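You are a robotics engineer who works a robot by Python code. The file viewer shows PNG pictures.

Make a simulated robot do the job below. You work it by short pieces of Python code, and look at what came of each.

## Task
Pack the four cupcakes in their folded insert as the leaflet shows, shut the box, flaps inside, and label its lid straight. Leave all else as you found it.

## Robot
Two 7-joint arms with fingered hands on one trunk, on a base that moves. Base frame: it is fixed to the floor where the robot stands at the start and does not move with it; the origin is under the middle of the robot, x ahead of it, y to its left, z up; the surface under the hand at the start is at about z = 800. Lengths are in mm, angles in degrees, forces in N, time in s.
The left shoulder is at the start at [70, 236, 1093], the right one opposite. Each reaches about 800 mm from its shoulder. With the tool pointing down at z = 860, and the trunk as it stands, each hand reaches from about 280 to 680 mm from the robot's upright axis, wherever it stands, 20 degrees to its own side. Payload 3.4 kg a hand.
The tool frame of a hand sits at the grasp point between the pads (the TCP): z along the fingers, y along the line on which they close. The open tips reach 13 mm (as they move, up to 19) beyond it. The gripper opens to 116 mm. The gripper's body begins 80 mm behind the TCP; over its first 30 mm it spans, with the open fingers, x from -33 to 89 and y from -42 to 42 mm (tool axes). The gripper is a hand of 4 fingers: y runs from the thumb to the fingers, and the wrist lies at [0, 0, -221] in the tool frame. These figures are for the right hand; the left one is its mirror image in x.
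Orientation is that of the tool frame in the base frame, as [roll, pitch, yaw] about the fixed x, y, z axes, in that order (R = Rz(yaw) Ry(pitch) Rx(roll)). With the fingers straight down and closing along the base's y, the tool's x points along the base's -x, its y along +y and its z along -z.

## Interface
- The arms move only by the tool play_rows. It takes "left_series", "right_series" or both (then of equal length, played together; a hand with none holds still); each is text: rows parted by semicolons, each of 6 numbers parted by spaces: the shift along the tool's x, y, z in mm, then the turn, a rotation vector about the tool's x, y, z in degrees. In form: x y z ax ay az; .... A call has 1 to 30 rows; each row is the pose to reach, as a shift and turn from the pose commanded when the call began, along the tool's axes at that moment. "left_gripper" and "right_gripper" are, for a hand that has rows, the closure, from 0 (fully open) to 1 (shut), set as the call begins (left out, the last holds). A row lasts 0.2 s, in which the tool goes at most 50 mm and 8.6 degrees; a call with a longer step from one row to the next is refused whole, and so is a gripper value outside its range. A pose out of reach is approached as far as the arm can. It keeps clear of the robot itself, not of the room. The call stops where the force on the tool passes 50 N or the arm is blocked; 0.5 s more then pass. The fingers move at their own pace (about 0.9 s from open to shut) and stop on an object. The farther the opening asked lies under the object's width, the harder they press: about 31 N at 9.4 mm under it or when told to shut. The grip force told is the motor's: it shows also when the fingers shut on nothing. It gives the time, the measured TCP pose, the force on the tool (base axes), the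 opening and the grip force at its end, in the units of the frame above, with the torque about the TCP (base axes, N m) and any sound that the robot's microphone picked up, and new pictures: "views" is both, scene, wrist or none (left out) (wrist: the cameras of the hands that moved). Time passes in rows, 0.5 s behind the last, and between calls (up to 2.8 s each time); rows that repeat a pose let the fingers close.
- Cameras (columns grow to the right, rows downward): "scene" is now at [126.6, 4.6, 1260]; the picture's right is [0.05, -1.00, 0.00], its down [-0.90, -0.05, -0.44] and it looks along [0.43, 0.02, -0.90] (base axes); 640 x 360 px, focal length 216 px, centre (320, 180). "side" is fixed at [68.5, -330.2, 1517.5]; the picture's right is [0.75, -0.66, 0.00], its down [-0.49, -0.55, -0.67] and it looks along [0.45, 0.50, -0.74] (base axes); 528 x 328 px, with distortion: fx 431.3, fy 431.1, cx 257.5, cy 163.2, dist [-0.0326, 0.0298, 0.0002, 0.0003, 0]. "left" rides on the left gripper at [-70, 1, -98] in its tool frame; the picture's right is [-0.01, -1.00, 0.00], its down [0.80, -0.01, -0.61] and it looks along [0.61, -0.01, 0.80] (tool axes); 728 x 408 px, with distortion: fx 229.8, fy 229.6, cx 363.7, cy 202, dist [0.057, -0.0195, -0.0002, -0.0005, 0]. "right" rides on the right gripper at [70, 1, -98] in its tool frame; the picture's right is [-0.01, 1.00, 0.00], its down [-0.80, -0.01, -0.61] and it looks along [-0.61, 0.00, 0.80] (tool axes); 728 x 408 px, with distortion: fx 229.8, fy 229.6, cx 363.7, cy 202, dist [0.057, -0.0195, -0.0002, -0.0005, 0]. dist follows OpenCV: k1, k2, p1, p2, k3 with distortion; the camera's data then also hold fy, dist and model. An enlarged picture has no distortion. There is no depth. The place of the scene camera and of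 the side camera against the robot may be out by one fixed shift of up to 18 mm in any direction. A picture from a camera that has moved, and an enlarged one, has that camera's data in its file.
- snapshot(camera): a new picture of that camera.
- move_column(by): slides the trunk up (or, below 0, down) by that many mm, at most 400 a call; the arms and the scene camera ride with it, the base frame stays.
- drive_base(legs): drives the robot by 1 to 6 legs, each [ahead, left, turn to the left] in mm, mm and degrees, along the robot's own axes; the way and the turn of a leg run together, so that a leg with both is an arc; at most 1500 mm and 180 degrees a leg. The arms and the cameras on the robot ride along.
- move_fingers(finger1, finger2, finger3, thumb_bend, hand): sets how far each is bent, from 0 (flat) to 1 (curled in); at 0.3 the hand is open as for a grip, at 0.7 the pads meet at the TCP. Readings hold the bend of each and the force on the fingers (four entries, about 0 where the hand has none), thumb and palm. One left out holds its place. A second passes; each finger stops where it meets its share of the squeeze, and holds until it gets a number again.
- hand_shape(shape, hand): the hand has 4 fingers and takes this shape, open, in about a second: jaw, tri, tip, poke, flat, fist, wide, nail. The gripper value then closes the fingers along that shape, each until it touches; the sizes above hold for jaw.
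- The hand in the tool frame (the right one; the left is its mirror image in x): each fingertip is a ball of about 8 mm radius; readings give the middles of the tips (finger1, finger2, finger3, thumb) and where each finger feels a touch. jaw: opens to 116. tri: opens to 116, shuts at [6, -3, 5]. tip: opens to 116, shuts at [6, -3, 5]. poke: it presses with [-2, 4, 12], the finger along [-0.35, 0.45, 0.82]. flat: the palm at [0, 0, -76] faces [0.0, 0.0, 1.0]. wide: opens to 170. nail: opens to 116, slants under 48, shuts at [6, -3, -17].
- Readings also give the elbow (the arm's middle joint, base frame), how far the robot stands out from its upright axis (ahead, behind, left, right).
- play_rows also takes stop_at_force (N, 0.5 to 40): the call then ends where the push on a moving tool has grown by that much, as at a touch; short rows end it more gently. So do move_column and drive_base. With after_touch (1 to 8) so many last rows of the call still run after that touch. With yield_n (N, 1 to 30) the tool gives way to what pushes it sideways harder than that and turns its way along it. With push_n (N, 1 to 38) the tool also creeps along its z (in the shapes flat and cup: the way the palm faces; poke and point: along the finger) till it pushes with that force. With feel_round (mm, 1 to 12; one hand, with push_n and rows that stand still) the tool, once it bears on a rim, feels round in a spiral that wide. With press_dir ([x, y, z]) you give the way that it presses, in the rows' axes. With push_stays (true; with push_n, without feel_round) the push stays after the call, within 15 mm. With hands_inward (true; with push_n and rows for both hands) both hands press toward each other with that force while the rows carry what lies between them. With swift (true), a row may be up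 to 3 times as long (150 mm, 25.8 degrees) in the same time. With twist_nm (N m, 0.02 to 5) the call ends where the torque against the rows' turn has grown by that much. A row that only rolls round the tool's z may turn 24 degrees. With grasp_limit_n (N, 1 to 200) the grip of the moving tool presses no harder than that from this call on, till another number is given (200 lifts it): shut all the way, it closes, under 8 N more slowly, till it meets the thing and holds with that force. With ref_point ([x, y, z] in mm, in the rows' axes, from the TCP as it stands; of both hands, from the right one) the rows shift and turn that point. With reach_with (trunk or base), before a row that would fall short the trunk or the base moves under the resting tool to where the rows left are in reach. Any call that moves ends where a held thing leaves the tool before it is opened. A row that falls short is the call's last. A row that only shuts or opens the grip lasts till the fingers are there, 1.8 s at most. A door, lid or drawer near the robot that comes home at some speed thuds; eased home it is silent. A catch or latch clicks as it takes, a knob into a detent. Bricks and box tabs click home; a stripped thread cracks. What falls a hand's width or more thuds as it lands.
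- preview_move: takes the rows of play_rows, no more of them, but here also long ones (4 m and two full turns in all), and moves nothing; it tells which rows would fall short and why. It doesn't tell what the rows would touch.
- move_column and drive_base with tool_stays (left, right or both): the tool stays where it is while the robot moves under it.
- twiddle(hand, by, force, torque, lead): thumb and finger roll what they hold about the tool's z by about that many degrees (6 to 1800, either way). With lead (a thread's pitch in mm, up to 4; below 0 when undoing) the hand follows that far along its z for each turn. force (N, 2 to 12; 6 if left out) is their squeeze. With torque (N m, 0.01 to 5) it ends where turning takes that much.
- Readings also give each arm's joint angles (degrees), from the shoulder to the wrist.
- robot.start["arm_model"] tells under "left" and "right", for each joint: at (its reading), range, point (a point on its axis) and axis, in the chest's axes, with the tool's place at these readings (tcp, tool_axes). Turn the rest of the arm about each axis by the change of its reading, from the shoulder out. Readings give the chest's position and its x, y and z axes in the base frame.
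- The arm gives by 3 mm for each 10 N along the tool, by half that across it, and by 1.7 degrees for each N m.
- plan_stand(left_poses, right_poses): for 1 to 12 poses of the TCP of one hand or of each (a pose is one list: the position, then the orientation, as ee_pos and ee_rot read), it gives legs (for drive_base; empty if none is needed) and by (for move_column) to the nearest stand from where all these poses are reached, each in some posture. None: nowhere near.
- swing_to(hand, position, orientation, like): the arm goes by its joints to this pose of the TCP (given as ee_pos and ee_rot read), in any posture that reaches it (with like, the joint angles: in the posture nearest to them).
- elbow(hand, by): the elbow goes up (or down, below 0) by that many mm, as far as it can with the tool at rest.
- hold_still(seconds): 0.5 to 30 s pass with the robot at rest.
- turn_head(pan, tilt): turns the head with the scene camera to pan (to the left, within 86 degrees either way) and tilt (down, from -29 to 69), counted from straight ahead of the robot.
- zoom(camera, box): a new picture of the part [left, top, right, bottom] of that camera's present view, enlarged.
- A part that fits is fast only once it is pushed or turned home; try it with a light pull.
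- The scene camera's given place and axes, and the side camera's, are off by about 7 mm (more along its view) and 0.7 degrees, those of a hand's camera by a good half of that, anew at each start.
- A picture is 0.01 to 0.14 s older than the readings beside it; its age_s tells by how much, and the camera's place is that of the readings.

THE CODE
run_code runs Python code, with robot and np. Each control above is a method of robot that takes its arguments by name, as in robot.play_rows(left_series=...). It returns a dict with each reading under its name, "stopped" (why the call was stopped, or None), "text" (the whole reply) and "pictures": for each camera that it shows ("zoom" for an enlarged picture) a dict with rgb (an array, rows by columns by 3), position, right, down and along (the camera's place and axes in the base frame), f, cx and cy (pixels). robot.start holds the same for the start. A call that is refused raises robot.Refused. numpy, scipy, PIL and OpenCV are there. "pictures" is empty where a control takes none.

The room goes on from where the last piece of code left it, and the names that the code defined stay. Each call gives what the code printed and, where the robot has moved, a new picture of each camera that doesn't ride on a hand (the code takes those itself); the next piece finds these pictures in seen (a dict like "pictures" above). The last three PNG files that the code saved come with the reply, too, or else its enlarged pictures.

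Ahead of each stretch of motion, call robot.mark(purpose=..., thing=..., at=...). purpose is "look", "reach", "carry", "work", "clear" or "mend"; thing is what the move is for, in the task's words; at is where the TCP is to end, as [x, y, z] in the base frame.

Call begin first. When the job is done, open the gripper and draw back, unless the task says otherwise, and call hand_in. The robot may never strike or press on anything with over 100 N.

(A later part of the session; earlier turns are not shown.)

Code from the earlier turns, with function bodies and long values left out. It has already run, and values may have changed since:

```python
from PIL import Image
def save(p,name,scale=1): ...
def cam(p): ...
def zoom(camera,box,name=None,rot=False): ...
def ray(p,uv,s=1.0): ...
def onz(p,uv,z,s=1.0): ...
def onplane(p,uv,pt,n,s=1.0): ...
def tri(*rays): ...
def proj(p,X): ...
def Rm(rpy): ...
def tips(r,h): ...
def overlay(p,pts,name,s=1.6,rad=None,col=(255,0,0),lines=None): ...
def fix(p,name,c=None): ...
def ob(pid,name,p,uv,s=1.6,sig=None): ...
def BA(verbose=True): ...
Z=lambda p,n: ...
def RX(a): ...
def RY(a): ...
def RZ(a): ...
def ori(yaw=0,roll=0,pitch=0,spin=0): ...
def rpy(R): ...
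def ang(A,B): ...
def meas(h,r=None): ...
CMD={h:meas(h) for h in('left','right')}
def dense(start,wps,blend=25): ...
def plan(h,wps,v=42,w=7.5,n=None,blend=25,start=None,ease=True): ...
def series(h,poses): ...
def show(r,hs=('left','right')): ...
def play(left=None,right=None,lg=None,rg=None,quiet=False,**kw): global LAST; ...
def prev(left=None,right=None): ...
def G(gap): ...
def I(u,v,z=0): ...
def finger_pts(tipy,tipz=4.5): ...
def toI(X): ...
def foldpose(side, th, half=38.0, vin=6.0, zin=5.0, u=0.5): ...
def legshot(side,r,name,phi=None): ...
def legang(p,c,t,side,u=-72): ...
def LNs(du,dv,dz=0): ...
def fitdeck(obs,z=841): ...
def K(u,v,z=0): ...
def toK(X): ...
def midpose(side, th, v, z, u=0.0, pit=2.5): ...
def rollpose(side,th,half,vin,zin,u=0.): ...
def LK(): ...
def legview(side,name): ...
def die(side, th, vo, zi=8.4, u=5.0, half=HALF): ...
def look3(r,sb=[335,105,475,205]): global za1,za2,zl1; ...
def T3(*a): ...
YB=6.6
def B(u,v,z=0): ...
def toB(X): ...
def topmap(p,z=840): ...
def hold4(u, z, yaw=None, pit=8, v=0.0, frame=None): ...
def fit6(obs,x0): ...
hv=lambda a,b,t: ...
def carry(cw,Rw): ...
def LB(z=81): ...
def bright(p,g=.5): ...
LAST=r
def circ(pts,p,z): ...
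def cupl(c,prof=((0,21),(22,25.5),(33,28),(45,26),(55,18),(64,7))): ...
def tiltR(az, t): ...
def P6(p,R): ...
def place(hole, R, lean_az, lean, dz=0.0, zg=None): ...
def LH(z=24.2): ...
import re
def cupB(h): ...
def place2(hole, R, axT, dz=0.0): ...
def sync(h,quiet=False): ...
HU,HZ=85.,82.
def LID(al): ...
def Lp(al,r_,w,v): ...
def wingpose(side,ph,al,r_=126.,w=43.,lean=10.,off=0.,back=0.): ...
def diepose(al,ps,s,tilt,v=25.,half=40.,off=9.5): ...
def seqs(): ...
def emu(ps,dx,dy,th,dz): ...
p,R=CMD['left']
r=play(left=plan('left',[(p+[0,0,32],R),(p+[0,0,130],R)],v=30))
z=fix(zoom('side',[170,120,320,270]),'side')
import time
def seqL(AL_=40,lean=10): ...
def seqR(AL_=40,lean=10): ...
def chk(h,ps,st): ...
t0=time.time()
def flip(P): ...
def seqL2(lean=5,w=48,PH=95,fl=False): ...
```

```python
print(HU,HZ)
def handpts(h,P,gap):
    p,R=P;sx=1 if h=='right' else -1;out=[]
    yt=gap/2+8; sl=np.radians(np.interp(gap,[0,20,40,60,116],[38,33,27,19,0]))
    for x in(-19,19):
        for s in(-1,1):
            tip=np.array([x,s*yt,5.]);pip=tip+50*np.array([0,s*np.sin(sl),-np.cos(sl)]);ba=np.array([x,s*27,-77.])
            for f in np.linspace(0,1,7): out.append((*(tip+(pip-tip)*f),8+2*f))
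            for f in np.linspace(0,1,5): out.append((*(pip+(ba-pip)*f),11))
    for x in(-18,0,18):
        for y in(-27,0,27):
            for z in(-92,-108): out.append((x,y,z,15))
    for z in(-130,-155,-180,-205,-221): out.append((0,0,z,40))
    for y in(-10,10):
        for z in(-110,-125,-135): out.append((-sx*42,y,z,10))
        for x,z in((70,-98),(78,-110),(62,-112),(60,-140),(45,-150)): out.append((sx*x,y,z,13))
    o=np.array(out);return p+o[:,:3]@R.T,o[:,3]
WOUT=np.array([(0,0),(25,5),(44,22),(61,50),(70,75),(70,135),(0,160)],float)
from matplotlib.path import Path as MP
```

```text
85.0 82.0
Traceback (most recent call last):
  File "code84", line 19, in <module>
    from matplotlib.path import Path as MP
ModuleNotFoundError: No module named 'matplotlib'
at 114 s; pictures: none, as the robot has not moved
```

```python
import cv2
def fill(poly,st=4.):
    poly=np.array(poly,np.float32);lo,hi=poly.min(0),poly.max(0)
    g=[(a,b) for a in np.arange(lo[0],hi[0]+.1,st) for b in np.arange(lo[1],hi[1]+.1,st) if cv2.pointPolygonTest(poly,(float(a),float(b)),False)>=0]
    for a,b in zip(poly,np.roll(poly,-1,0)): g+=list(np.linspace(a,b,int(np.linalg.norm(b-a)/2)+2))
    return np.array(g,float)
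WOUT=np.array([(0,0),(25,5),(44,22),(61,50),(70,75),(70,135),(0,160)],float)
FOUT=np.array([(0,-76),(50,-76),(67,-69),(75,-51),(75,51),(67,69),(50,76),(0,76)],float)
Wg,Fg,Lg=fill(WOUT),fill(FOUT),fill([(0,-81.5),(167,-81.5),(167,81.5),(0,81.5)])
def lidparts(al,phL,phR,ps,grid=True):
    o,R=LID(al);T=lambda r_,w,v:o+np.stack([-w,v,r_],1)@R.T
    W,F,Lq=(Wg,Fg,Lg) if grid else [np.vstack([x,x[:1]]) for x in(WOUT,FOUT,np.array([(0,-81.5),(167,-81.5),(167,81.5),(0,81.5)]))]
    d={'lid':T(Lq[:,0],0*Lq[:,0],Lq[:,1])}
    for n,s,ph in(('wl',1,phL),('wr',-1,phR)):
        a=np.radians(ph);d[n]=T(W[:,1],W[:,0]*np.sin(a),s*(81.3+W[:,0]*np.cos(a)))
    a=np.radians(ps);d['flap']=T(167+F[:,0]*np.cos(a),F[:,0]*np.sin(a),F[:,1])
    return d
def rimpts():
    g=[(u,v,z) for u in np.arange(-86,86,3.) for v in(-93,-89,-86,86,89,93) for z in(80,70,60)]+[(u,v,z) for u in(-85,) for v in np.arange(-93,93.1,3) for z in(80,70,60)]
    return np.array([B(*x) for x in g])
RIM=rimpts()
from scipy.spatial.distance import cdist
def clr(h,P,gap,st):
    c,r_=handpts(h,P,gap);d=lidparts(*st);d['rim']=RIM
    return {k:round(float((cdist(c,v).min(1)-r_).min()-1.5),1) for k,v in d.items()}
def hh(PL,gl,PR,gr):
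    a,ra=handpts('left',PL,gl);b,rb=handpts('right',PR,gr);return round(float((cdist(a,b)-ra[:,None]-rb[None]).min()),1)
K=dict(w=45,lean=7)
for ph,al in((0,0),(45,0),(95,0),(95,40)):
    print(ph,al,clr('left',wingpose(1,ph,al,**K),3,(al,ph,ph,0)),hh(wingpose(1,ph,al,**K),3,wingpose(-1,ph,al,**K),3))
print('open',clr('left',wingpose(1,0,0,**K),30,(0,0,0,0)),clr('left',wingpose(1,0,0,back=50,**K),30,(0,0,0,0)))
SUP=wingpose(-1,90,40,r_=120,w=96,lean=12,off=2.5)
for ps,s,t in((0,55,5),(30,55,5),(60,50,3),(80,46,0),(95,43,-3),(110,40,-7)):
    P=diepose(40,ps,s,t,v=30);print(ps,clr('left',P,64,(40,88,88,ps)),clr('right',SUP,0,(40,88,88,ps)),hh(P,64,SUP,0))
for al,t in((50,3),(60,13),(70,23)): print(al,clr('left',diepose(al,110,40,t,v=30),64,(al,88,88,110)))
z=fix(zoom('side',[170,40,370,290]),'side');overlay(z,None,'a.png',lines=list(lidparts(0,0,0,0,False).values())+LB())
```

```text
0 0 {'lid': 17.8, 'wl': 0.0, 'wr': 179.1, 'flap': 21.2, 'rim': 121.1} 176.5
45 0 {'lid': 17.8, 'wl': -0.2, 'wr': 151.5, 'flap': 16.5, 'rim': 118.4} 127.5
95 0 {'lid': 14.9, 'wl': -0.3, 'wr': 101.5, 'flap': 7.7, 'rim': 115.7} 48.8
95 40 {'lid': 14.9, 'wl': -0.3, 'wr': 101.5, 'flap': 7.7, 'rim': 45.5} 48.8
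open {'lid': 24.9, 'wl': 13.5, 'wr': 180.3, 'flap': 21.2, 'rim': 121.1} {'lid': 31.0, 'wl': 26.1, 'wr': 187.1, 'flap': 34.2, 'rim': 171.1}
0 {'lid': 46.3, 'wl': 61.1, 'wr': 102.1, 'flap': 0.1, 'rim': 172.0} {'lid': 67.8, 'wl': 119.7, 'wr': 1.2, 'flap': 67.6, 'rim': 7.5} 104.4
30 {'lid': 37.2, 'wl': 48.5, 'wr': 94.6, 'flap': 0.1, 'rim': 148.8} {'lid': 67.8, 'wl': 119.7, 'wr': 1.2, 'flap': 35.4, 'rim': 7.5} 81.1
60 {'lid': 15.8, 'wl': 31.6, 'wr': 86.2, 'flap': 0.3, 'rim': 121.6} {'lid': 67.8, 'wl': 119.7, 'wr': 1.2, 'flap': 17.0, 'rim': 7.5} 62.4
80 {'lid': 8.2, 'wl': 27.3, 'wr': 84.5, 'flap': 0.3, 'rim': 107.1} {'lid': 67.8, 'wl': 119.7, 'wr': 1.2, 'flap': 3.3, 'rim': 7.5} 54.2
95 {'lid': 5.5, 'wl': 26.0, 'wr': 84.0, 'flap': 0.1, 'rim': 99.1} {'lid': 67.8, 'wl': 119.7, 'wr': 1.2, 'flap': -1.6, 'rim': 7.5} 51.5
110 {'lid': 4.2, 'wl': 25.6, 'wr': 83.8, 'flap': 0.1, 'rim': 88.1} {'lid': 67.8, 'wl': 119.7, 'wr': 1.2, 'flap': 3.1, 'rim': 7.5} 52.4
50 {'lid': 4.2, 'wl': 25.6, 'wr': 83.8, 'flap': 0.1, 'rim': 68.0}
60 {'lid': 4.2, 'wl': 25.6, 'wr': 83.8, 'flap': 0.1, 'rim': 39.1}
70 {'lid': 4.2, 'wl': 25.6, 'wr': 83.8, 'flap': 0.1, 'rim': 10.0}
at 114 s; pictures: a.png
```

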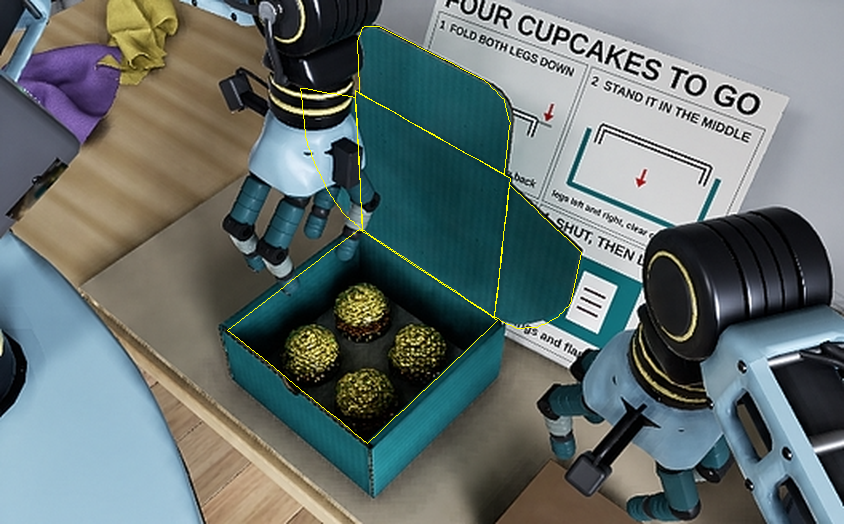

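```python
def suppose(al,dw=0,dv=0,back=0,rs=128,lam=22):
    l=np.radians(lam);P=wingpose(-1,90,al,r_=rs-19*np.sin(l),w=75.5+dw+19*np.cos(l),lean=lam,off=2.8+dv,back=back);return P
SUP=suppose(40)
for ps in(60,80,90,100,110): print(ps,clr('right',SUP,0,(40,88,88,ps)))
def Lpath():
    o,RL=LID(40)
    a=wingpose(1,95,40,back=42,**K)
    b=(Lp(40,205,45,150),RZ(YB)@RY(-28)@ori(160))
    c=(B(-42,105,308),RZ(YB)@RY(-10)@ori(115))
    d=diepose(40,0,55,5,v=32,off=24)
    return [a,b,c,d]
ps=plan('left',Lpath(),start=wingpose(1,95,40,**K),blend=20)
for P in ps: print(toB(P[0]).round(0),clr('left',P,30,(40,88,88,0)),min(clr('left',P,64,(40,88,88,0)).values()))
def fullL(PH=95,A=40): return [(np.array([340.,210,1090]),ori(96.6)),wingpose(1,0,0,back=55,**K),wingpose(1,0,0,**K)]+[wingpose(1,ph,0,**K) for ph in(45,PH)]+[wingpose(1,PH,a,**K) for a in(20,30,A)]+Lpath()+[diepose(40,0,55,5,v=32),diepose(40,60,50,3,v=32),diepose(40,110,40,-7,v=32),diepose(70,110,40,23,v=32),(B(-105,25,90),ori(96.6))]
def fullR(PH=95,A=40): return [(np.array([380.,-130,1085]),ori(60)),wingpose(-1,0,0,back=55,**K),wingpose(-1,0,0,**K)]+[wingpose(-1,ph,0,**K) for ph in(45,PH)]+[wingpose(-1,PH,a,**K) for a in(20,30,A)]+[suppose(40,dw=4),suppose(40,dw=8,dv=40,back=20),(B(-60,-200,200),ori(0))]
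for st in [(-130,0,12,115),(-140,0,12,130),(-150,0,12,130),(-150,10,10,130),(-150,0,7,130),(-160,0,10,120),(-160,0,0,100)]:
    print(st,'L:',chk('left',fullL(),st),chk('left',fullL(99,43),st),'| R:',chk('right',fullR(),st))
```

```text
60 {'lid': 65.8, 'wl': 121.0, 'wr': 0.1, 'flap': 26.2, 'rim': 8.3}
80 {'lid': 65.8, 'wl': 121.0, 'wr': 0.1, 'flap': 8.6, 'rim': 8.3}
90 {'lid': 65.8, 'wl': 121.0, 'wr': 0.1, 'flap': 2.9, 'rim': 8.3}
100 {'lid': 65.8, 'wl': 121.0, 'wr': 0.1, 'flap': 1.4, 'rim': 8.3}
110 {'lid': 65.8, 'wl': 121.0, 'wr': 0.1, 'flap': 4.7, 'rim': 8.3}
[[-46.  77. 164.]] {'lid': 16.5, 'wl': 5.4, 'wr': 105.0, 'flap': 16.6, 'rim': 56.0} 15.0
[[-65.  84. 183.]] {'lid': 20.1, 'wl': 18.6, 'wr': 121.2, 'flap': 19.7, 'rim': 77.3} 19.2
[[-70. 101. 191.]] {'lid': 23.6, 'wl': 18.9, 'wr': 138.7, 'flap': 20.3, 'rim': 84.8} 20.6
[[-74. 118. 198.]] {'lid': 29.4, 'wl': 26.8, 'wr': 155.7, 'flap': 20.4, 'rim': 91.4} 21.1
[[-78. 135. 204.]] {'lid': 40.7, 'wl': 39.7, 'wr': 173.0, 'flap': 25.3, 'rim': 101.3} 25.0
[[-79. 145. 214.]] {'lid': 48.5, 'wl': 50.0, 'wr': 184.4, 'flap': 29.5, 'rim': 114.2} 28.8
[[-74. 142. 227.]] {'lid': 47.3, 'wl': 52.1, 'wr': 185.2, 'flap': 25.5, 'rim': 127.4} 24.8
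[[-69. 135. 242.]] {'lid': 47.1, 'wl': 53.4, 'wr': 184.1, 'flap': 19.5, 'rim': 141.2} 17.2
[[-63. 129. 257.]] {'lid': 51.2, 'wl': 58.0, 'wr': 181.7, 'flap': 14.7, 'rim': 155.6} 9.9
[[-57. 122. 271.]] {'lid': 58.8, 'wl': 65.7, 'wr': 179.3, 'flap': 13.3, 'rim': 170.6} 4.2
[[-51. 115. 286.]] {'lid': 68.9, 'wl': 75.7, 'wr': 178.4, 'flap': 17.1, 'rim': 185.9} 8.5
[[-45. 108. 300.]] {'lid': 79.5, 'wl': 86.2, 'wr': 178.1, 'flap': 25.6, 'rim': 200.5} 18.7
[[-36.  94. 303.]] {'lid': 80.2, 'wl': 87.6, 'wr': 168.0, 'flap': 27.7, 'rim': 203.9} 18.6
[[-24.  74. 294.]] {'lid': 69.7, 'wl': 77.7, 'wr': 146.7, 'flap': 24.1, 'rim': 196.0} 12.5
[[-12.  53. 285.]] {'lid': 59.1, 'wl': 66.5, 'wr': 125.4, 'flap': 23.1, 'rim': 188.5} 9.1
[[ -3.  38. 279.]] {'lid': 52.2, 'wl': 62.4, 'wr': 110.9, 'flap': 26.8, 'rim': 184.2} 12.8
[[  0.  32. 276.]] {'lid': 49.5, 'wl': 61.8, 'wr': 104.8, 'flap': 28.5, 'rim': 182.7} 14.5
(-130, 0, 12, 115) L: ok 8 joint 5, 7 13.0/5.0 | R: 11 joint 4 116.0/63.0
(-140, 0, 12, 130) L: 8, 9 joint 5, 7 3.0/1.0 8, 9 joint 5, 7 15.0/6.0 | R: 11 joint 4 104.0/57.0
(-150, 0, 12, 130) L: ok 8 joint 5, 7 13.0/5.0 | R: 11 joint 4 99.0/54.0
(-150, 10, 10, 130) L: 8, 9 joint 5, 7 4.0/2.0 8, 9 joint 5, 7 15.0/6.0 | R: 11 joint 4 93.0/51.0
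(-150, 0, 7, 130) L: 8, 9 joint 5, 7 5.0/2.0 8, 9 joint 5, 7 16.0/6.0 | R: ok
(-160, 0, 10, 120) L: ok 8 joint 5, 7 11.0/4.0 | R: ok
(-160, 0, 0, 100) L: ok 8 joint 5, 7 11.0/5.0 | R: ok
at 114 s; pictures: scene, side
```

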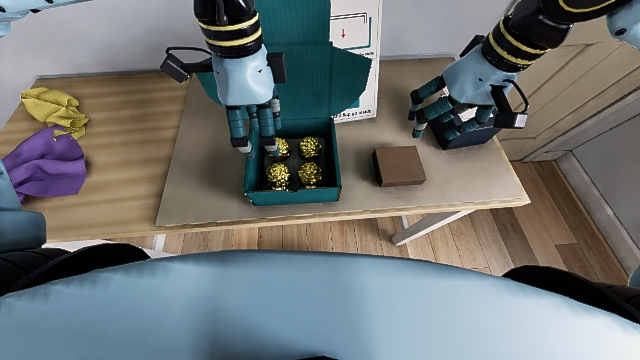

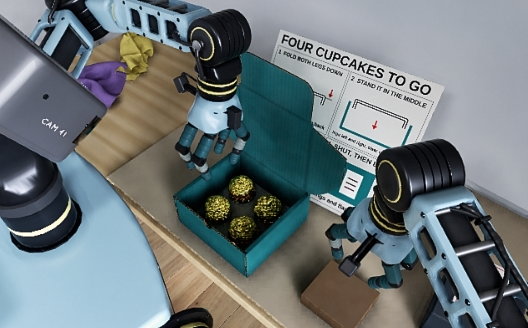

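```python
for st in [(-160,0,8,80),(-170,0,10,60),(-150,0,10,60),(-170,0,14,90),(-180,0,12,70),(-160,30,8,70),(-140,0,12,80),(-170,0,5,60)]:
    print(st,'L:',chk('left',fullL(),st),'/',chk('left',fullL(99,43),st),'| R:',chk('right',fullR(),st))
```

```text
(-160, 0, 8, 80) L: ok / 8 joint 5, 7 4.0/2.0 | R: 11 joint 4 111.0/60.0
(-170, 0, 10, 60) L: ok / ok | R: 10, 11 joint 4 11.0/0.0
(-150, 0, 10, 60) L: ok / ok | R: 10, 11 joint 4 24.0/0.0
(-170, 0, 14, 90) L: 2, 3 the arm is stretched 10.0/1.0 / 2, 3 the arm is stretched 10.0/1.0 | R: 10, 11 joint 4 7.0/0.0
(-180, 0, 12, 70) L: 2, 3 the arm is stretched 17.0/1.0 / 2, 3 the arm is stretched 17.0/1.0 | R: 10, 11 joint 4 5.0/0.0
(-160, 30, 8, 70) L: ok / 8 joint 5, 7 6.0/2.0 | R: 10, 11 joint 4 24.0/0.0
(-140, 0, 12, 80) L: ok / 8 joint 5, 7 5.0/2.0 | R: 10, 11 joint 4 24.0/0.0
(-170, 0, 5, 60) L: ok / ok | R: ok
at 114 s; pictures: scene, side
```

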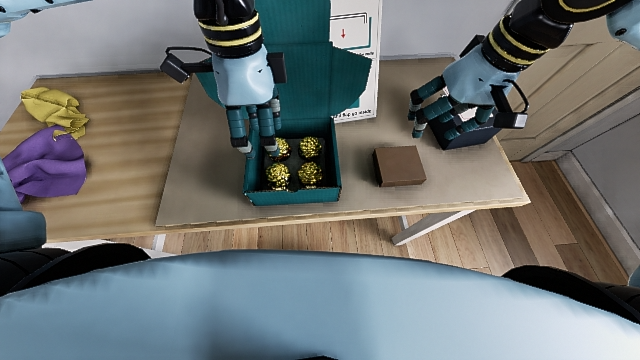

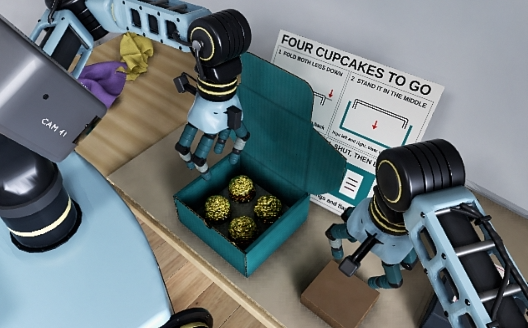

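```python
robot.mark(purpose='reach',thing='wings of the lid',at=list(map(float,wingpose(1,0,0,**K)[0])))
r=robot.move_column(by=70);LAST=r;print(r['stopped'],r['chest position'])
r=robot.drive_base(legs=[[-167,5,5]]);LAST=r;print(r['stopped'],r['robot x, y, heading'],r['chest position'])
show(r,['left','right'])
for h in('left','right'): CMD[h]=meas(h);sync(h)
sc=fix(r['pictures']['scene'],'scene')
uv=proj(sc,np.vstack(list(lidparts(0,0,0,0,False).values())+LB()[0]));print(uv.min(0),uv.max(0))
```

```text
None [2.5, -1.0, 1158.2]
None [-169.1, -4.1, 4.5] [-166.4, -2.2, 1158.7]
t 117.6 stopped: None
  left pos [141.8, 126.9, 1053.8] rot [170.6, 0.0, -78.6] F [-0.3, 0.1, 0.4] gap 47.0 grip 0.0 ff [0.0, 0.0, 0.0, 0.0, 0.1, 0.0] | err [-180.6   24.8   70.5] 4.8
    q [108.7, 42.4, -87.1, 121.5, -60.5, 96.2, 88.1] elbow [73.1, 418.7, 1227.8]
  right pos [220.9, -154.0, 1036.7] rot [172.0, 3.9, -169.1] F [-0.6, 0.4, 0.1] gap 47.5 grip 0.0 ff [0.0, 0.1, 0.0, 0.0, 0.0, 0.1] | err [-154.1   31.    71.7] 4.9
    q [101.2, 64.8, -82.2, 127.4, 105.7, -92.2, -31.9] elbow [81.0, -455.0, 1190.8]
sync left cmd-old [ 1.3  0.1 -1.4] 0.07 meas-cmd [-1.3 -0.1  1.4] 0.07
sync right cmd-old [ 0.3 -0.2 -0.7] 0.12 meas-cmd [-0.3  0.2  0.7] 0.12
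[252.5 -18. ] [384.1 137.6]
at 118 s; pictures: scene, side
```

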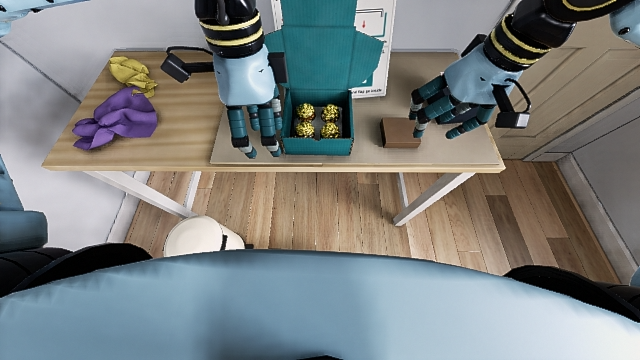

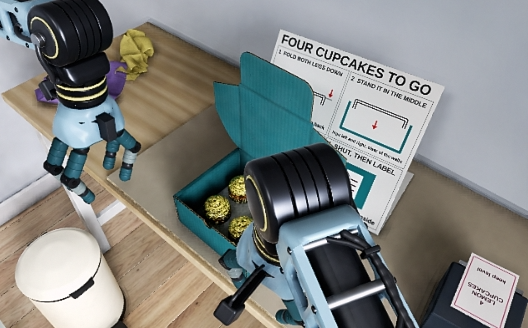

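```python
LN=lambda *st:list(lidparts(*st,False).values())+LB()
z=fix(zoom('scene',[200,0,440,165]),'scene');overlay(z,None,'a.png',lines=LN(0,0,0,0))
z=fix(zoom('side',[170,40,370,290]),'side');overlay(z,None,'b.png',lines=LN(0,0,0,0))
s=robot.snapshot(camera='right')['pictures']['right'];Image.fromarray(s['rgb']).save('c.png')
print(chk('left',fullL(),(0,0,0,0)),chk('left',fullL(99,43),(0,0,0,0)),chk('right',fullR(),(0,0,0,0)))
sc=fix(seen['scene'],'scene');print(onz(sc,(193,238),300,1),onz(sc,(243,246),20,1))
```

```text
ok ok ok
[ 52.6 624.9 300. ] [ 78. 482.  20.]
at 118 s; pictures: scene, side, a.png, b.png, c.png
```

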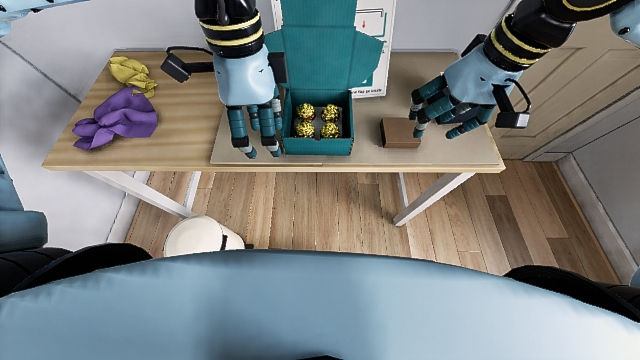

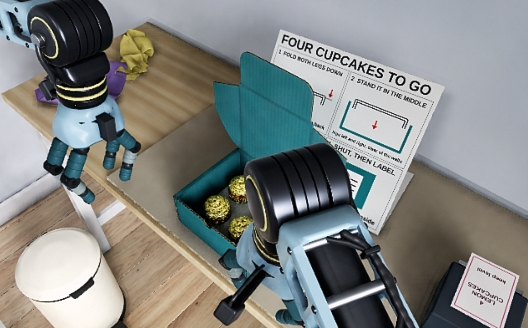

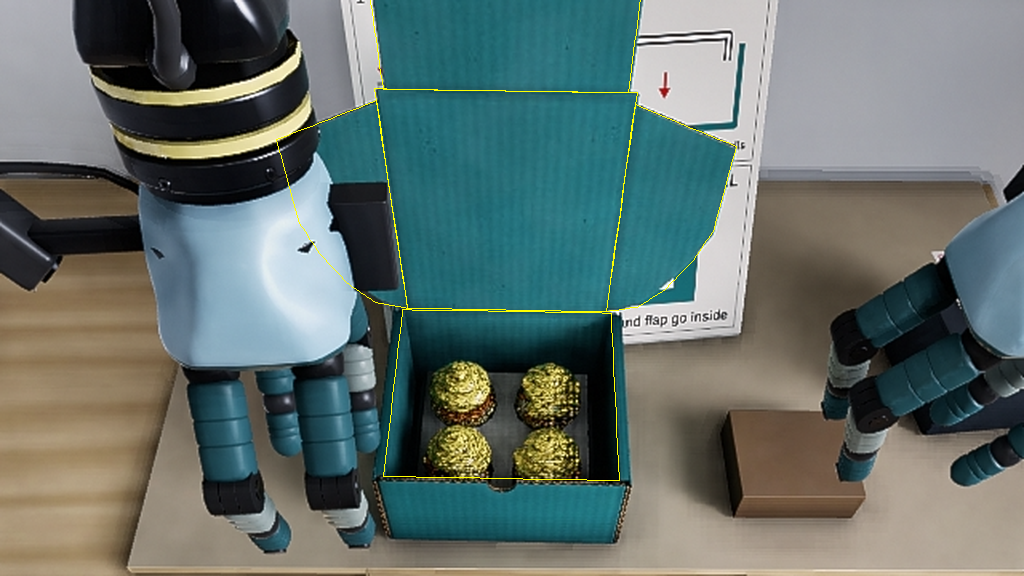

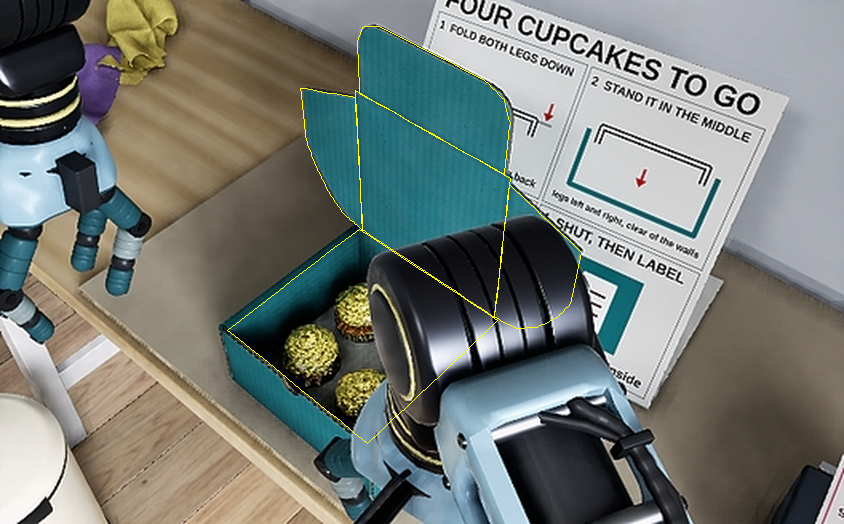

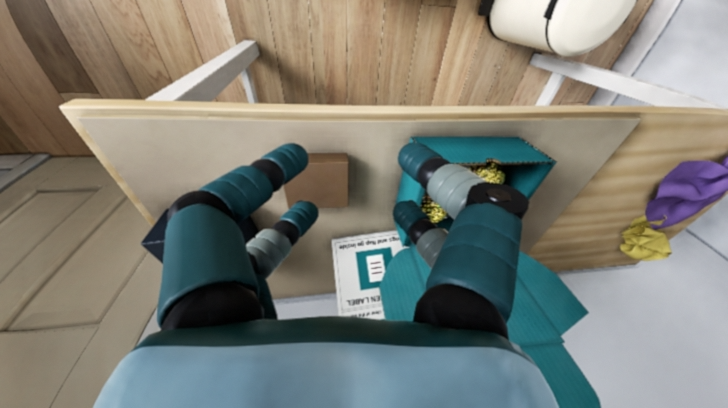

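```python
print(LAST['left_bend'],LAST['left_shape'],LAST['right_bend'],LAST['right_shape'])
PL=wingpose(1,0,0,back=46,**K);PR=wingpose(-1,0,0,back=46,**K)
wl=[(PL[0]+RZ(YB)@[-110,0,8],PL[1]),PL]
wr=[(PR[0]+RZ(YB)@[-95,-10,8],RZ(-18)@PR[1]),PR]
n=max(len(plan('left',wl,blend=60)),len(plan('right',wr,blend=60)))
pl=plan('left',wl,n=n,blend=60);pr=plan('right',wr,n=n,blend=60)
print(n,min(min(clr('left',P,30,(0,0,0,0)).values()) for P in pl),min(min(clr('right',P,30,(0,0,0,0)).values()) for P in pr),min(hh(a,40,b,40) for a,b in zip(pl,pr)))
prev(left=pl,right=pr)
```

```text
[0.54, 0.54, 0.54, 0.54] tri [0.54, 0.54, 0.54, 0.53] jaw
14 15.5 18.3 187.7
every row is in reach
left fingertips at the last pose, as now bent (base frame): [[392.0, 226.0, 1062.0], [396.0, 188.0, 1067.0], [458.0, 195.0, 1067.0], [453.0, 233.0, 1062.0]]
right fingertips at the last pose, as now bent (base frame): [[427.0, -74.0, 1062.0], [422.0, -36.0, 1066.0], [484.0, -29.0, 1066.0], [488.0, -67.0, 1062.0]]
at 118 s; pictures: scene, side
```

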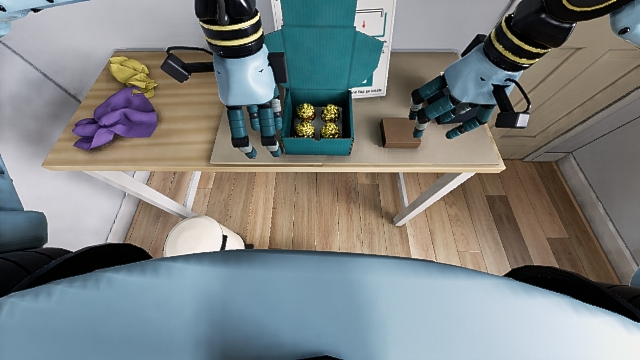

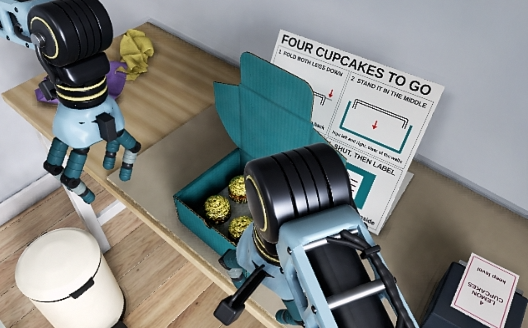

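```python
GL=wingpose(1,0,0,**K);GR=wingpose(-1,0,0,**K)
PL=wingpose(1,0,0,back=50,**K);PR=wingpose(-1,0,0,back=50,**K)
wl=[(PL[0]+RZ(YB)@[-110,0,4],PL[1]),(*PL,12),GL]
wr=[(PR[0]+RZ(YB)@[-95,-10,4],RZ(-18)@PR[1]),(*PR,12)]
n=14
pl=plan('left',wl[:2],n=n,blend=60);pr=plan('right',wr,n=n,blend=60)
pl+=plan('left',[GL],n=4,start=pl[-1]);pr+=plan('right',[GR],n=4,start=pr[-1])
print(min(min(clr('left',P,30,(0,0,0,0)).values()) for P in pl),min(min(clr('right',P,30,(0,0,0,0)).values()) for P in pr))
robot.mark(purpose='reach',thing='wings of the lid',at=list(map(float,GL[0])))
r=play(left=pl,right=pr,lg=G(30),rg=G(30),views='wrist')
overlay(fix(r['pictures']['left'],'left'),tips(r,'left'),'a.png',lines=LN(0,0,0,0))
overlay(fix(r['pictures']['right'],'right'),tips(r,'right'),'b.png',lines=LN(0,0,0,0))
z=fix(zoom('scene',[200,0,440,165]),'scene');overlay(z,np.vstack([tips(r,'left'),tips(r,'right')]),'c.png',lines=LN(0,0,0,0),rad=8)
for h in('left','right'): print(h,toB(tips(r,h)).round(1))
```

```text
13.5 13.5
t 122.6 stopped: None
  left pos [426.4, 203.6, 1022.3] rot [179.9, -6.9, -83.4] F [0.2, 0.2, -0.2] gap 29.5 grip 0.1 ff [0.1, 0.0, 0.0, 0.1, 0.0, 0.1] | err [ 1.  -1.7 -0.2] 0.1
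    q [98.6, 21.7, -89.3, 52.1, -80.3, 94.1, 33.1] elbow [136.3, 336.7, 1200.5]
  right pos [454.4, -47.3, 1023.2] rot [-179.9, 7.0, -83.4] F [-0.1, -1.2, 0.8] gap 29.4 grip 0.0 ff [0.0, 0.1, 0.0, 0.0, 0.0, 0.1] | err [-0.1 -1.2  0.7] 0.1
    q [95.5, 9.7, -81.0, 40.9, 92.1, -96.9, -149.6] elbow [193.4, -225.6, 1191.2]
  extra: ["left joints allow a turn about the tool's z of: [200.0, -140.0]", "right joints allow a turn about the tool's z of: [320.0, -20.0]"]
left [[ 62.5 143.2 205.7]
 [ 62.2 105.  210.3]
 [108.  105.3 210.9]
 [108.2 143.7 205. ]]
right [[  61.3 -145.9  205.4]
 [  62.2 -108.6  210.5]
 [ 108.1 -108.1  211. ]
 [ 107.5 -146.6  206. ]]
at 123 s; pictures: scene, side, a.png, b.png, c.png
```

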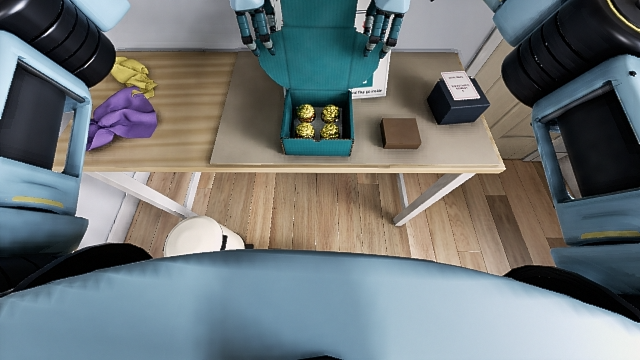

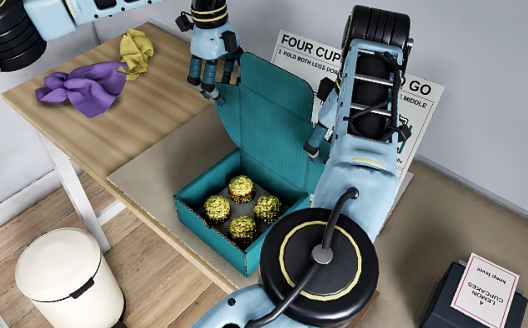

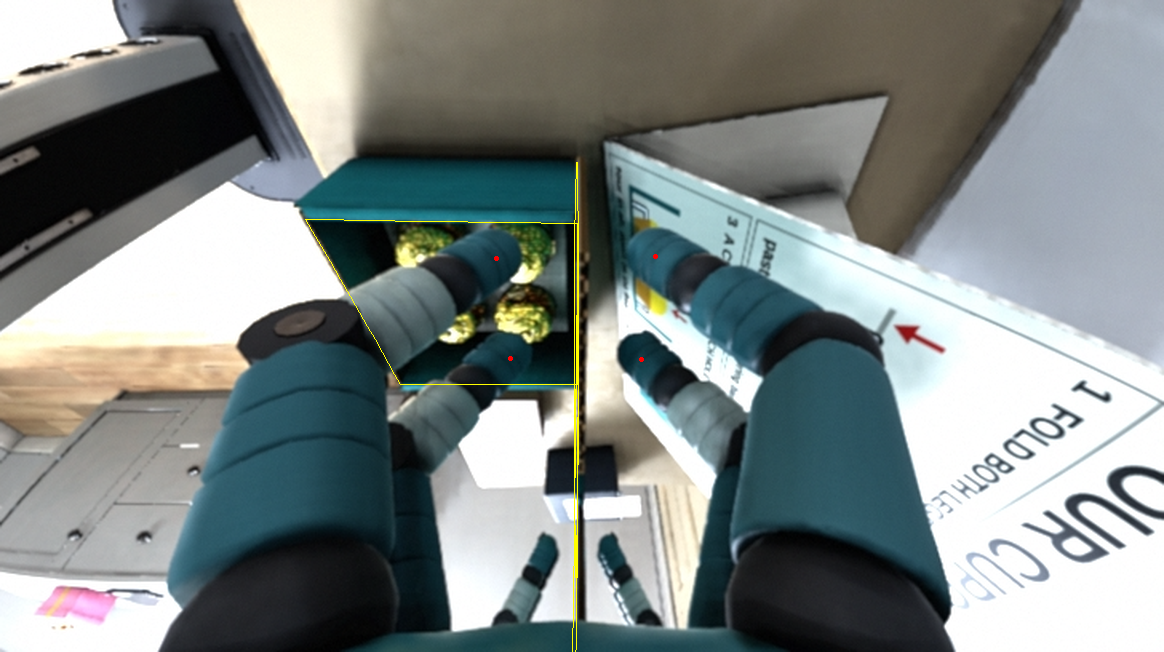

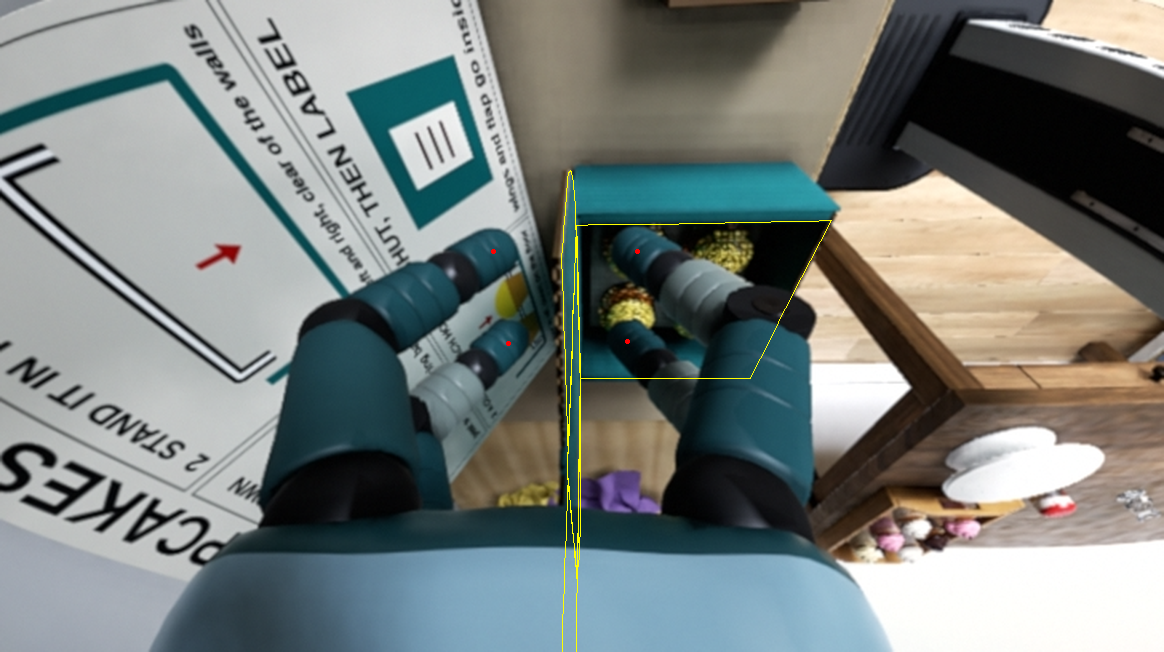

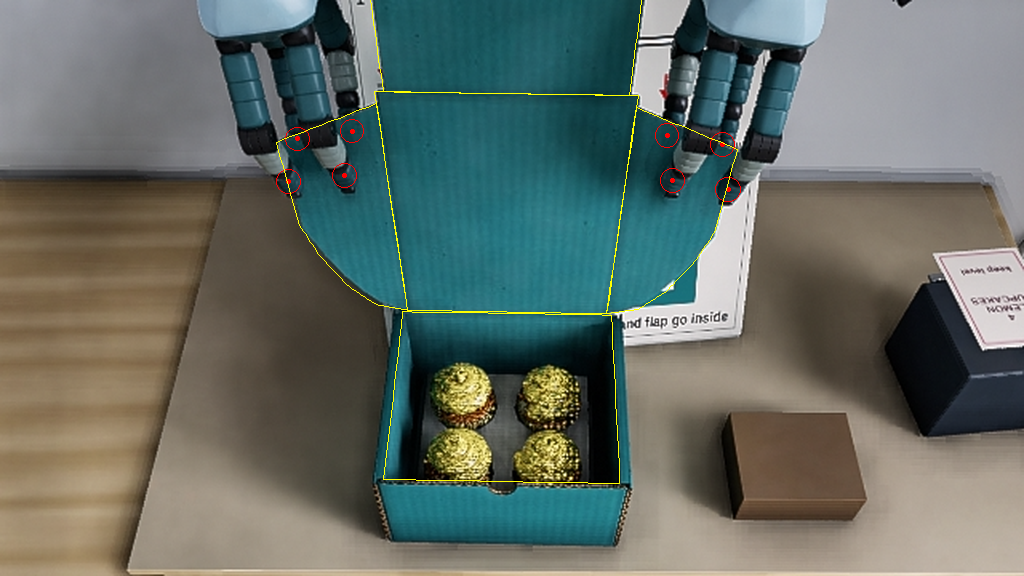

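```python
HU=86.
OFFV=RZ(YB)@np.array([0,1.,0])
def W_(side,ph,al,**k): 
    P=wingpose(side,ph,al,**{**K,**k});return (P[0]+OFFV,P[1])
robot.mark(purpose='work',thing='wings of the lid',at=list(map(float,W_(1,95,40)[0])))
r=play(left=[W_(1,0,0)]*3,right=[W_(-1,0,0)]*3,lg=1,rg=1,grasp_limit_n=8,views='wrist')
for h in('left','right'): print(h,toB(tips(r,h)).round(1),r[h+'_bend'],r.get(h+'_touch'))
overlay(fix(r['pictures']['left'],'left'),tips(r,'left'),'a.png',lines=LN(0,0,0,0))
overlay(fix(r['pictures']['right'],'right'),tips(r,'right'),'b.png',lines=LN(0,0,0,0))
```

```text
t 123.8 stopped: None
  left pos [427.3, 204.4, 1022.5] rot [179.9, -6.9, -83.4] F [0.3, 0.2, 0.4] gap 0.6 grip 0.0 ff [0.9, 0.7, 0.0, 0.1, 1.3, 0.0] | err [ 1. -2.  0.] 0.1
    q [98.7, 21.7, -89.3, 51.8, -80.3, 94.2, 32.8] elbow [136.3, 336.7, 1200.5]
  right pos [455.9, -44.8, 1021.2] rot [-179.9, 7.0, -83.5] F [1.0, 0.3, 1.8] gap 0.3 grip 2.4 ff [1.9, 0.9, 1.4, 0.0, 1.6, 0.1] | err [ 0.5  0.2 -1.3] 0.1
    q [95.6, 9.0, -81.0, 39.8, 92.0, -96.8, -150.0] elbow [192.9, -224.2, 1191.9]
  extra: ['left_mean force: [0.07, 0.16, 0.19]', 'left_touch: [[-19.2, 2.0, 4.8], [19.5, 2.5, 5.2], -, [-18.4, -1.2, 5.0]]', 'right_mean force: [0.18, -0.16, 0.06]', 'right_touch: [[18.0, 0.5, 5.8], [-19.5, 2.4, 5.0], [-17.8, -1.4, 5.0], [18.4, -2.3, 5.0]]', "left joints allow a turn about the tool's z of: [200.0, -140.0]", "right joints allow a turn about the tool's z of: [320.0, -20.0]"]
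left [[ 77.6 143.5 206. ]
 [ 79.  106.8 210. ]
 [ 98.  105.8 210.2]
 [ 94.6 143.7 205.3]] [0.69, 0.69, 0.68, 0.7] [[-19.2, 2.0, 4.8], [19.5, 2.5, 5.2], None, [-18.4, -1.2, 5.0]]
right [[  78.6 -142.8  202.4]
 [  76.5 -105.3  209. ]
 [  94.7 -104.6  207.7]
 [  95.8 -144.   204.2]] [0.7, 0.69, 0.7, 0.7] [[18.0, 0.5, 5.8], [-19.5, 2.4, 5.0], [-17.8, -1.4, 5.0], [18.4, -2.3, 5.0]]
at 124 s; pictures: scene, side, a.png, b.png
```

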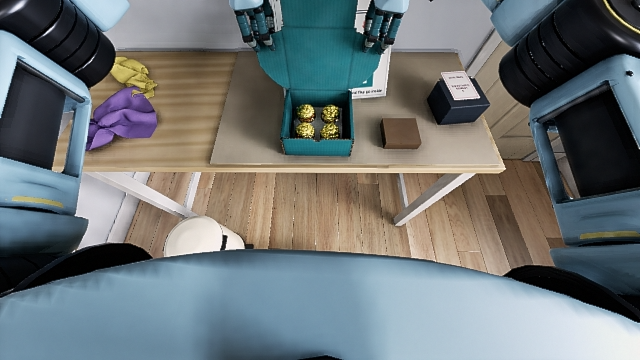

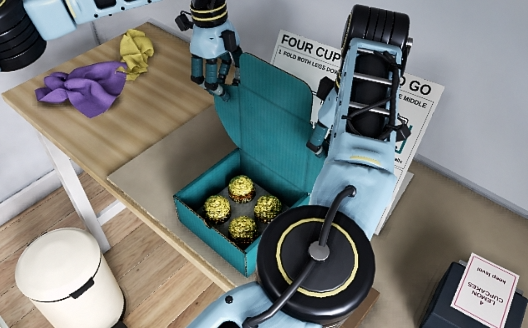

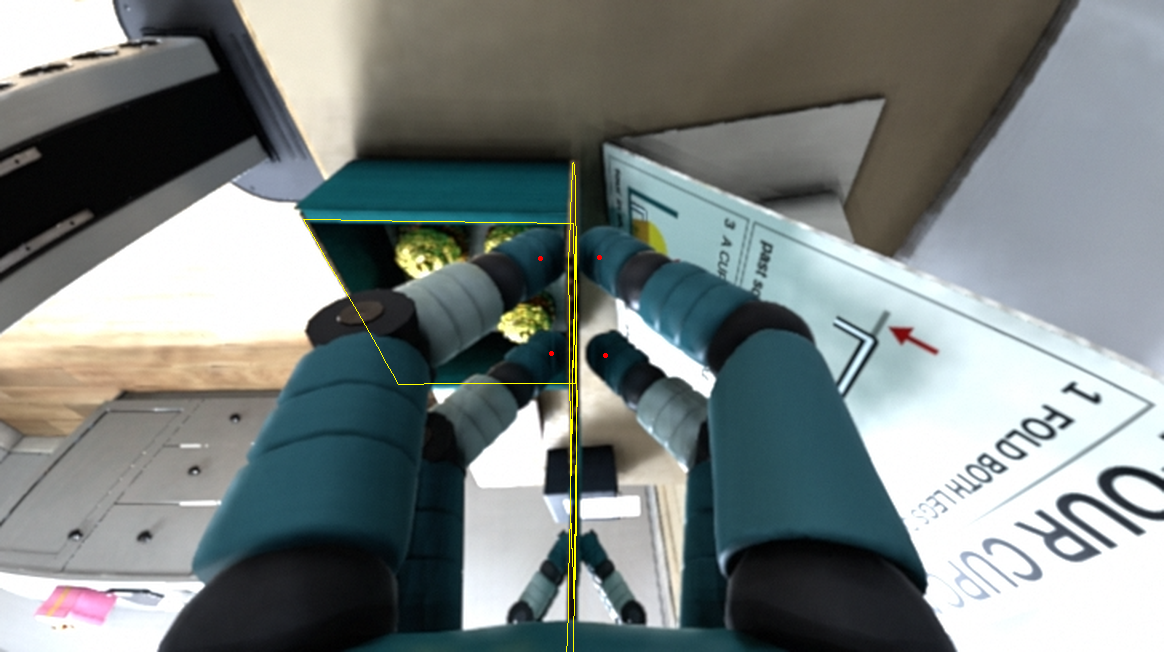

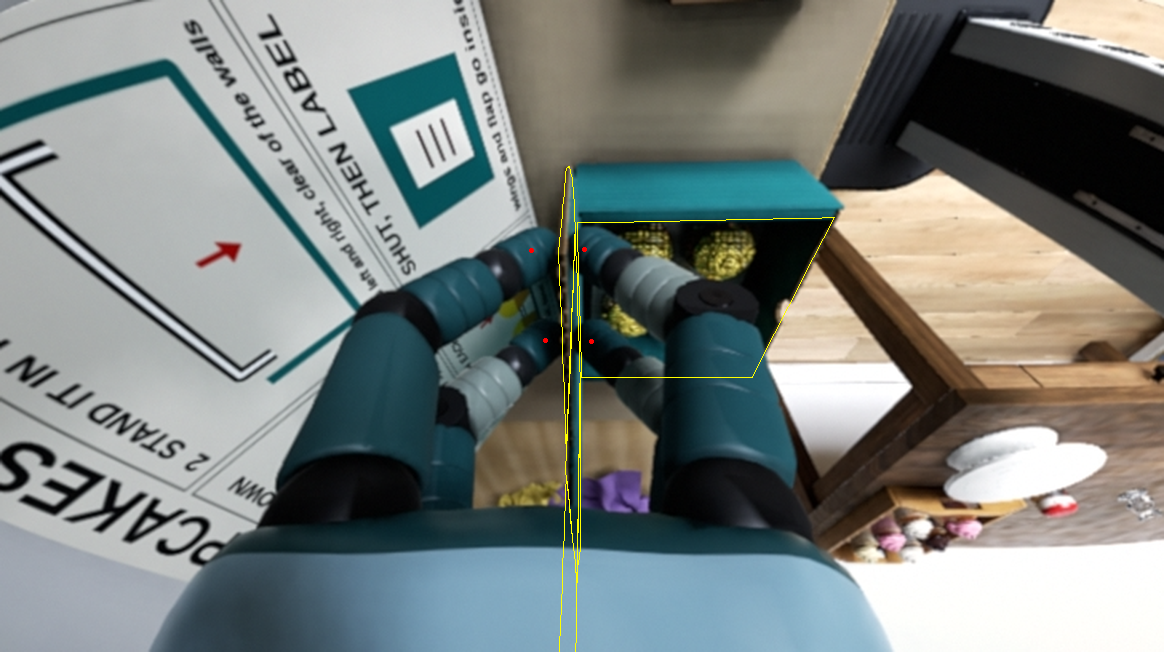

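```python
phs=96*np.array([.02,.06,.12,.19,.26,.33,.40,.47,.54,.61,.68,.75,.82,.88,.93,.97,.99,1.])
pl=[W_(1,p,0) for p in phs];pr=[W_(-1,p,0) for p in phs]
prev(left=pl,right=pr)
r=play(left=pl,right=pr,views='wrist')
if r['stopped']: sync('left');sync('right')
for h in('left','right'): print(h,toB(tips(r,h)).round(1),r[h+'_bend'])
overlay(fix(r['pictures']['left'],'left'),tips(r,'left'),'a.png',lines=LN(0,92,92,0))
overlay(fix(r['pictures']['right'],'right'),tips(r,'right'),'b.png',lines=LN(0,92,92,0))
z=fix(zoom('scene',[200,0,440,165]),'scene');overlay(z,np.vstack([tips(r,'left'),tips(r,'right')]),'c.png',lines=LN(0,92,92,0),rad=8)
```

```text
every row is in reach
left fingertips at the last pose, as now bent (base frame): [[371.0, 139.0, 1015.0], [408.0, 147.0, 1020.0], [403.0, 166.0, 1021.0], [367.0, 155.0, 1015.0]]
right fingertips at the last pose, as now bent (base frame): [[387.0, 7.0, 1014.0], [424.0, 9.0, 1020.0], [425.0, -8.0, 1019.0], [387.0, -9.0, 1015.0]]
t 127.9 stopped: None
  left pos [387.3, 152.2, 1023.2] rot [-179.8, -6.9, 12.4] F [-1.6, -0.2, -1.4] gap 0.2 grip 8.2 ff [7.3, 6.8, 4.7, 0.0, 9.7, 0.0] | err [0.2 1.  0.7] 0.3
    q [104.5, 23.9, -96.0, 75.4, -83.3, 89.6, 148.7] elbow [124.1, 347.2, 1220.3]
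  right pos [404.6, -0.9, 1022.8] rot [-179.8, 6.9, -179.4] F [0.2, -0.8, 0.6] gap 0.3 grip 8.0 ff [7.2, 8.1, 6.3, 0.1, 9.1, 0.0] | err [ 0.  -0.6  0.3] 0.2
    q [99.5, 13.2, -88.7, 66.2, 91.0, -93.2, -32.7] elbow [191.7, -242.5, 1206.4]
  extra: ['left_touch: [[-19.3, 1.5, 4.4], [19.5, 1.1, 4.5], [18.9, -2.5, 4.8], [-18.9, -1.7, 5.4]]', 'right_touch: [[18.5, -0.2, 5.0], [-19.2, 2.7, 4.3], [-18.0, -1.1, 3.7], [19.4, -3.2, 3.1]]', "left joints allow a turn about the tool's z of: [320.0, -20.0]", "right joints allow a turn about the tool's z of: [200.0, -130.0]"]
left [[ 23.4  70.1 207. ]
 [ 61.2  74.5 211.4]
 [ 59.9  87.8 211.3]
 [ 22.3  83.5 206.7]] [0.71, 0.71, 0.7, 0.7]
right [[ 23.3 -68.  205. ]
 [ 60.6 -70.  211. ]
 [ 59.3 -84.5 211.2]
 [ 21.1 -82.1 206.2]] [0.71, 0.7, 0.71, 0.69]
at 128 s; pictures: scene, side, a.png, b.png, c.png
```

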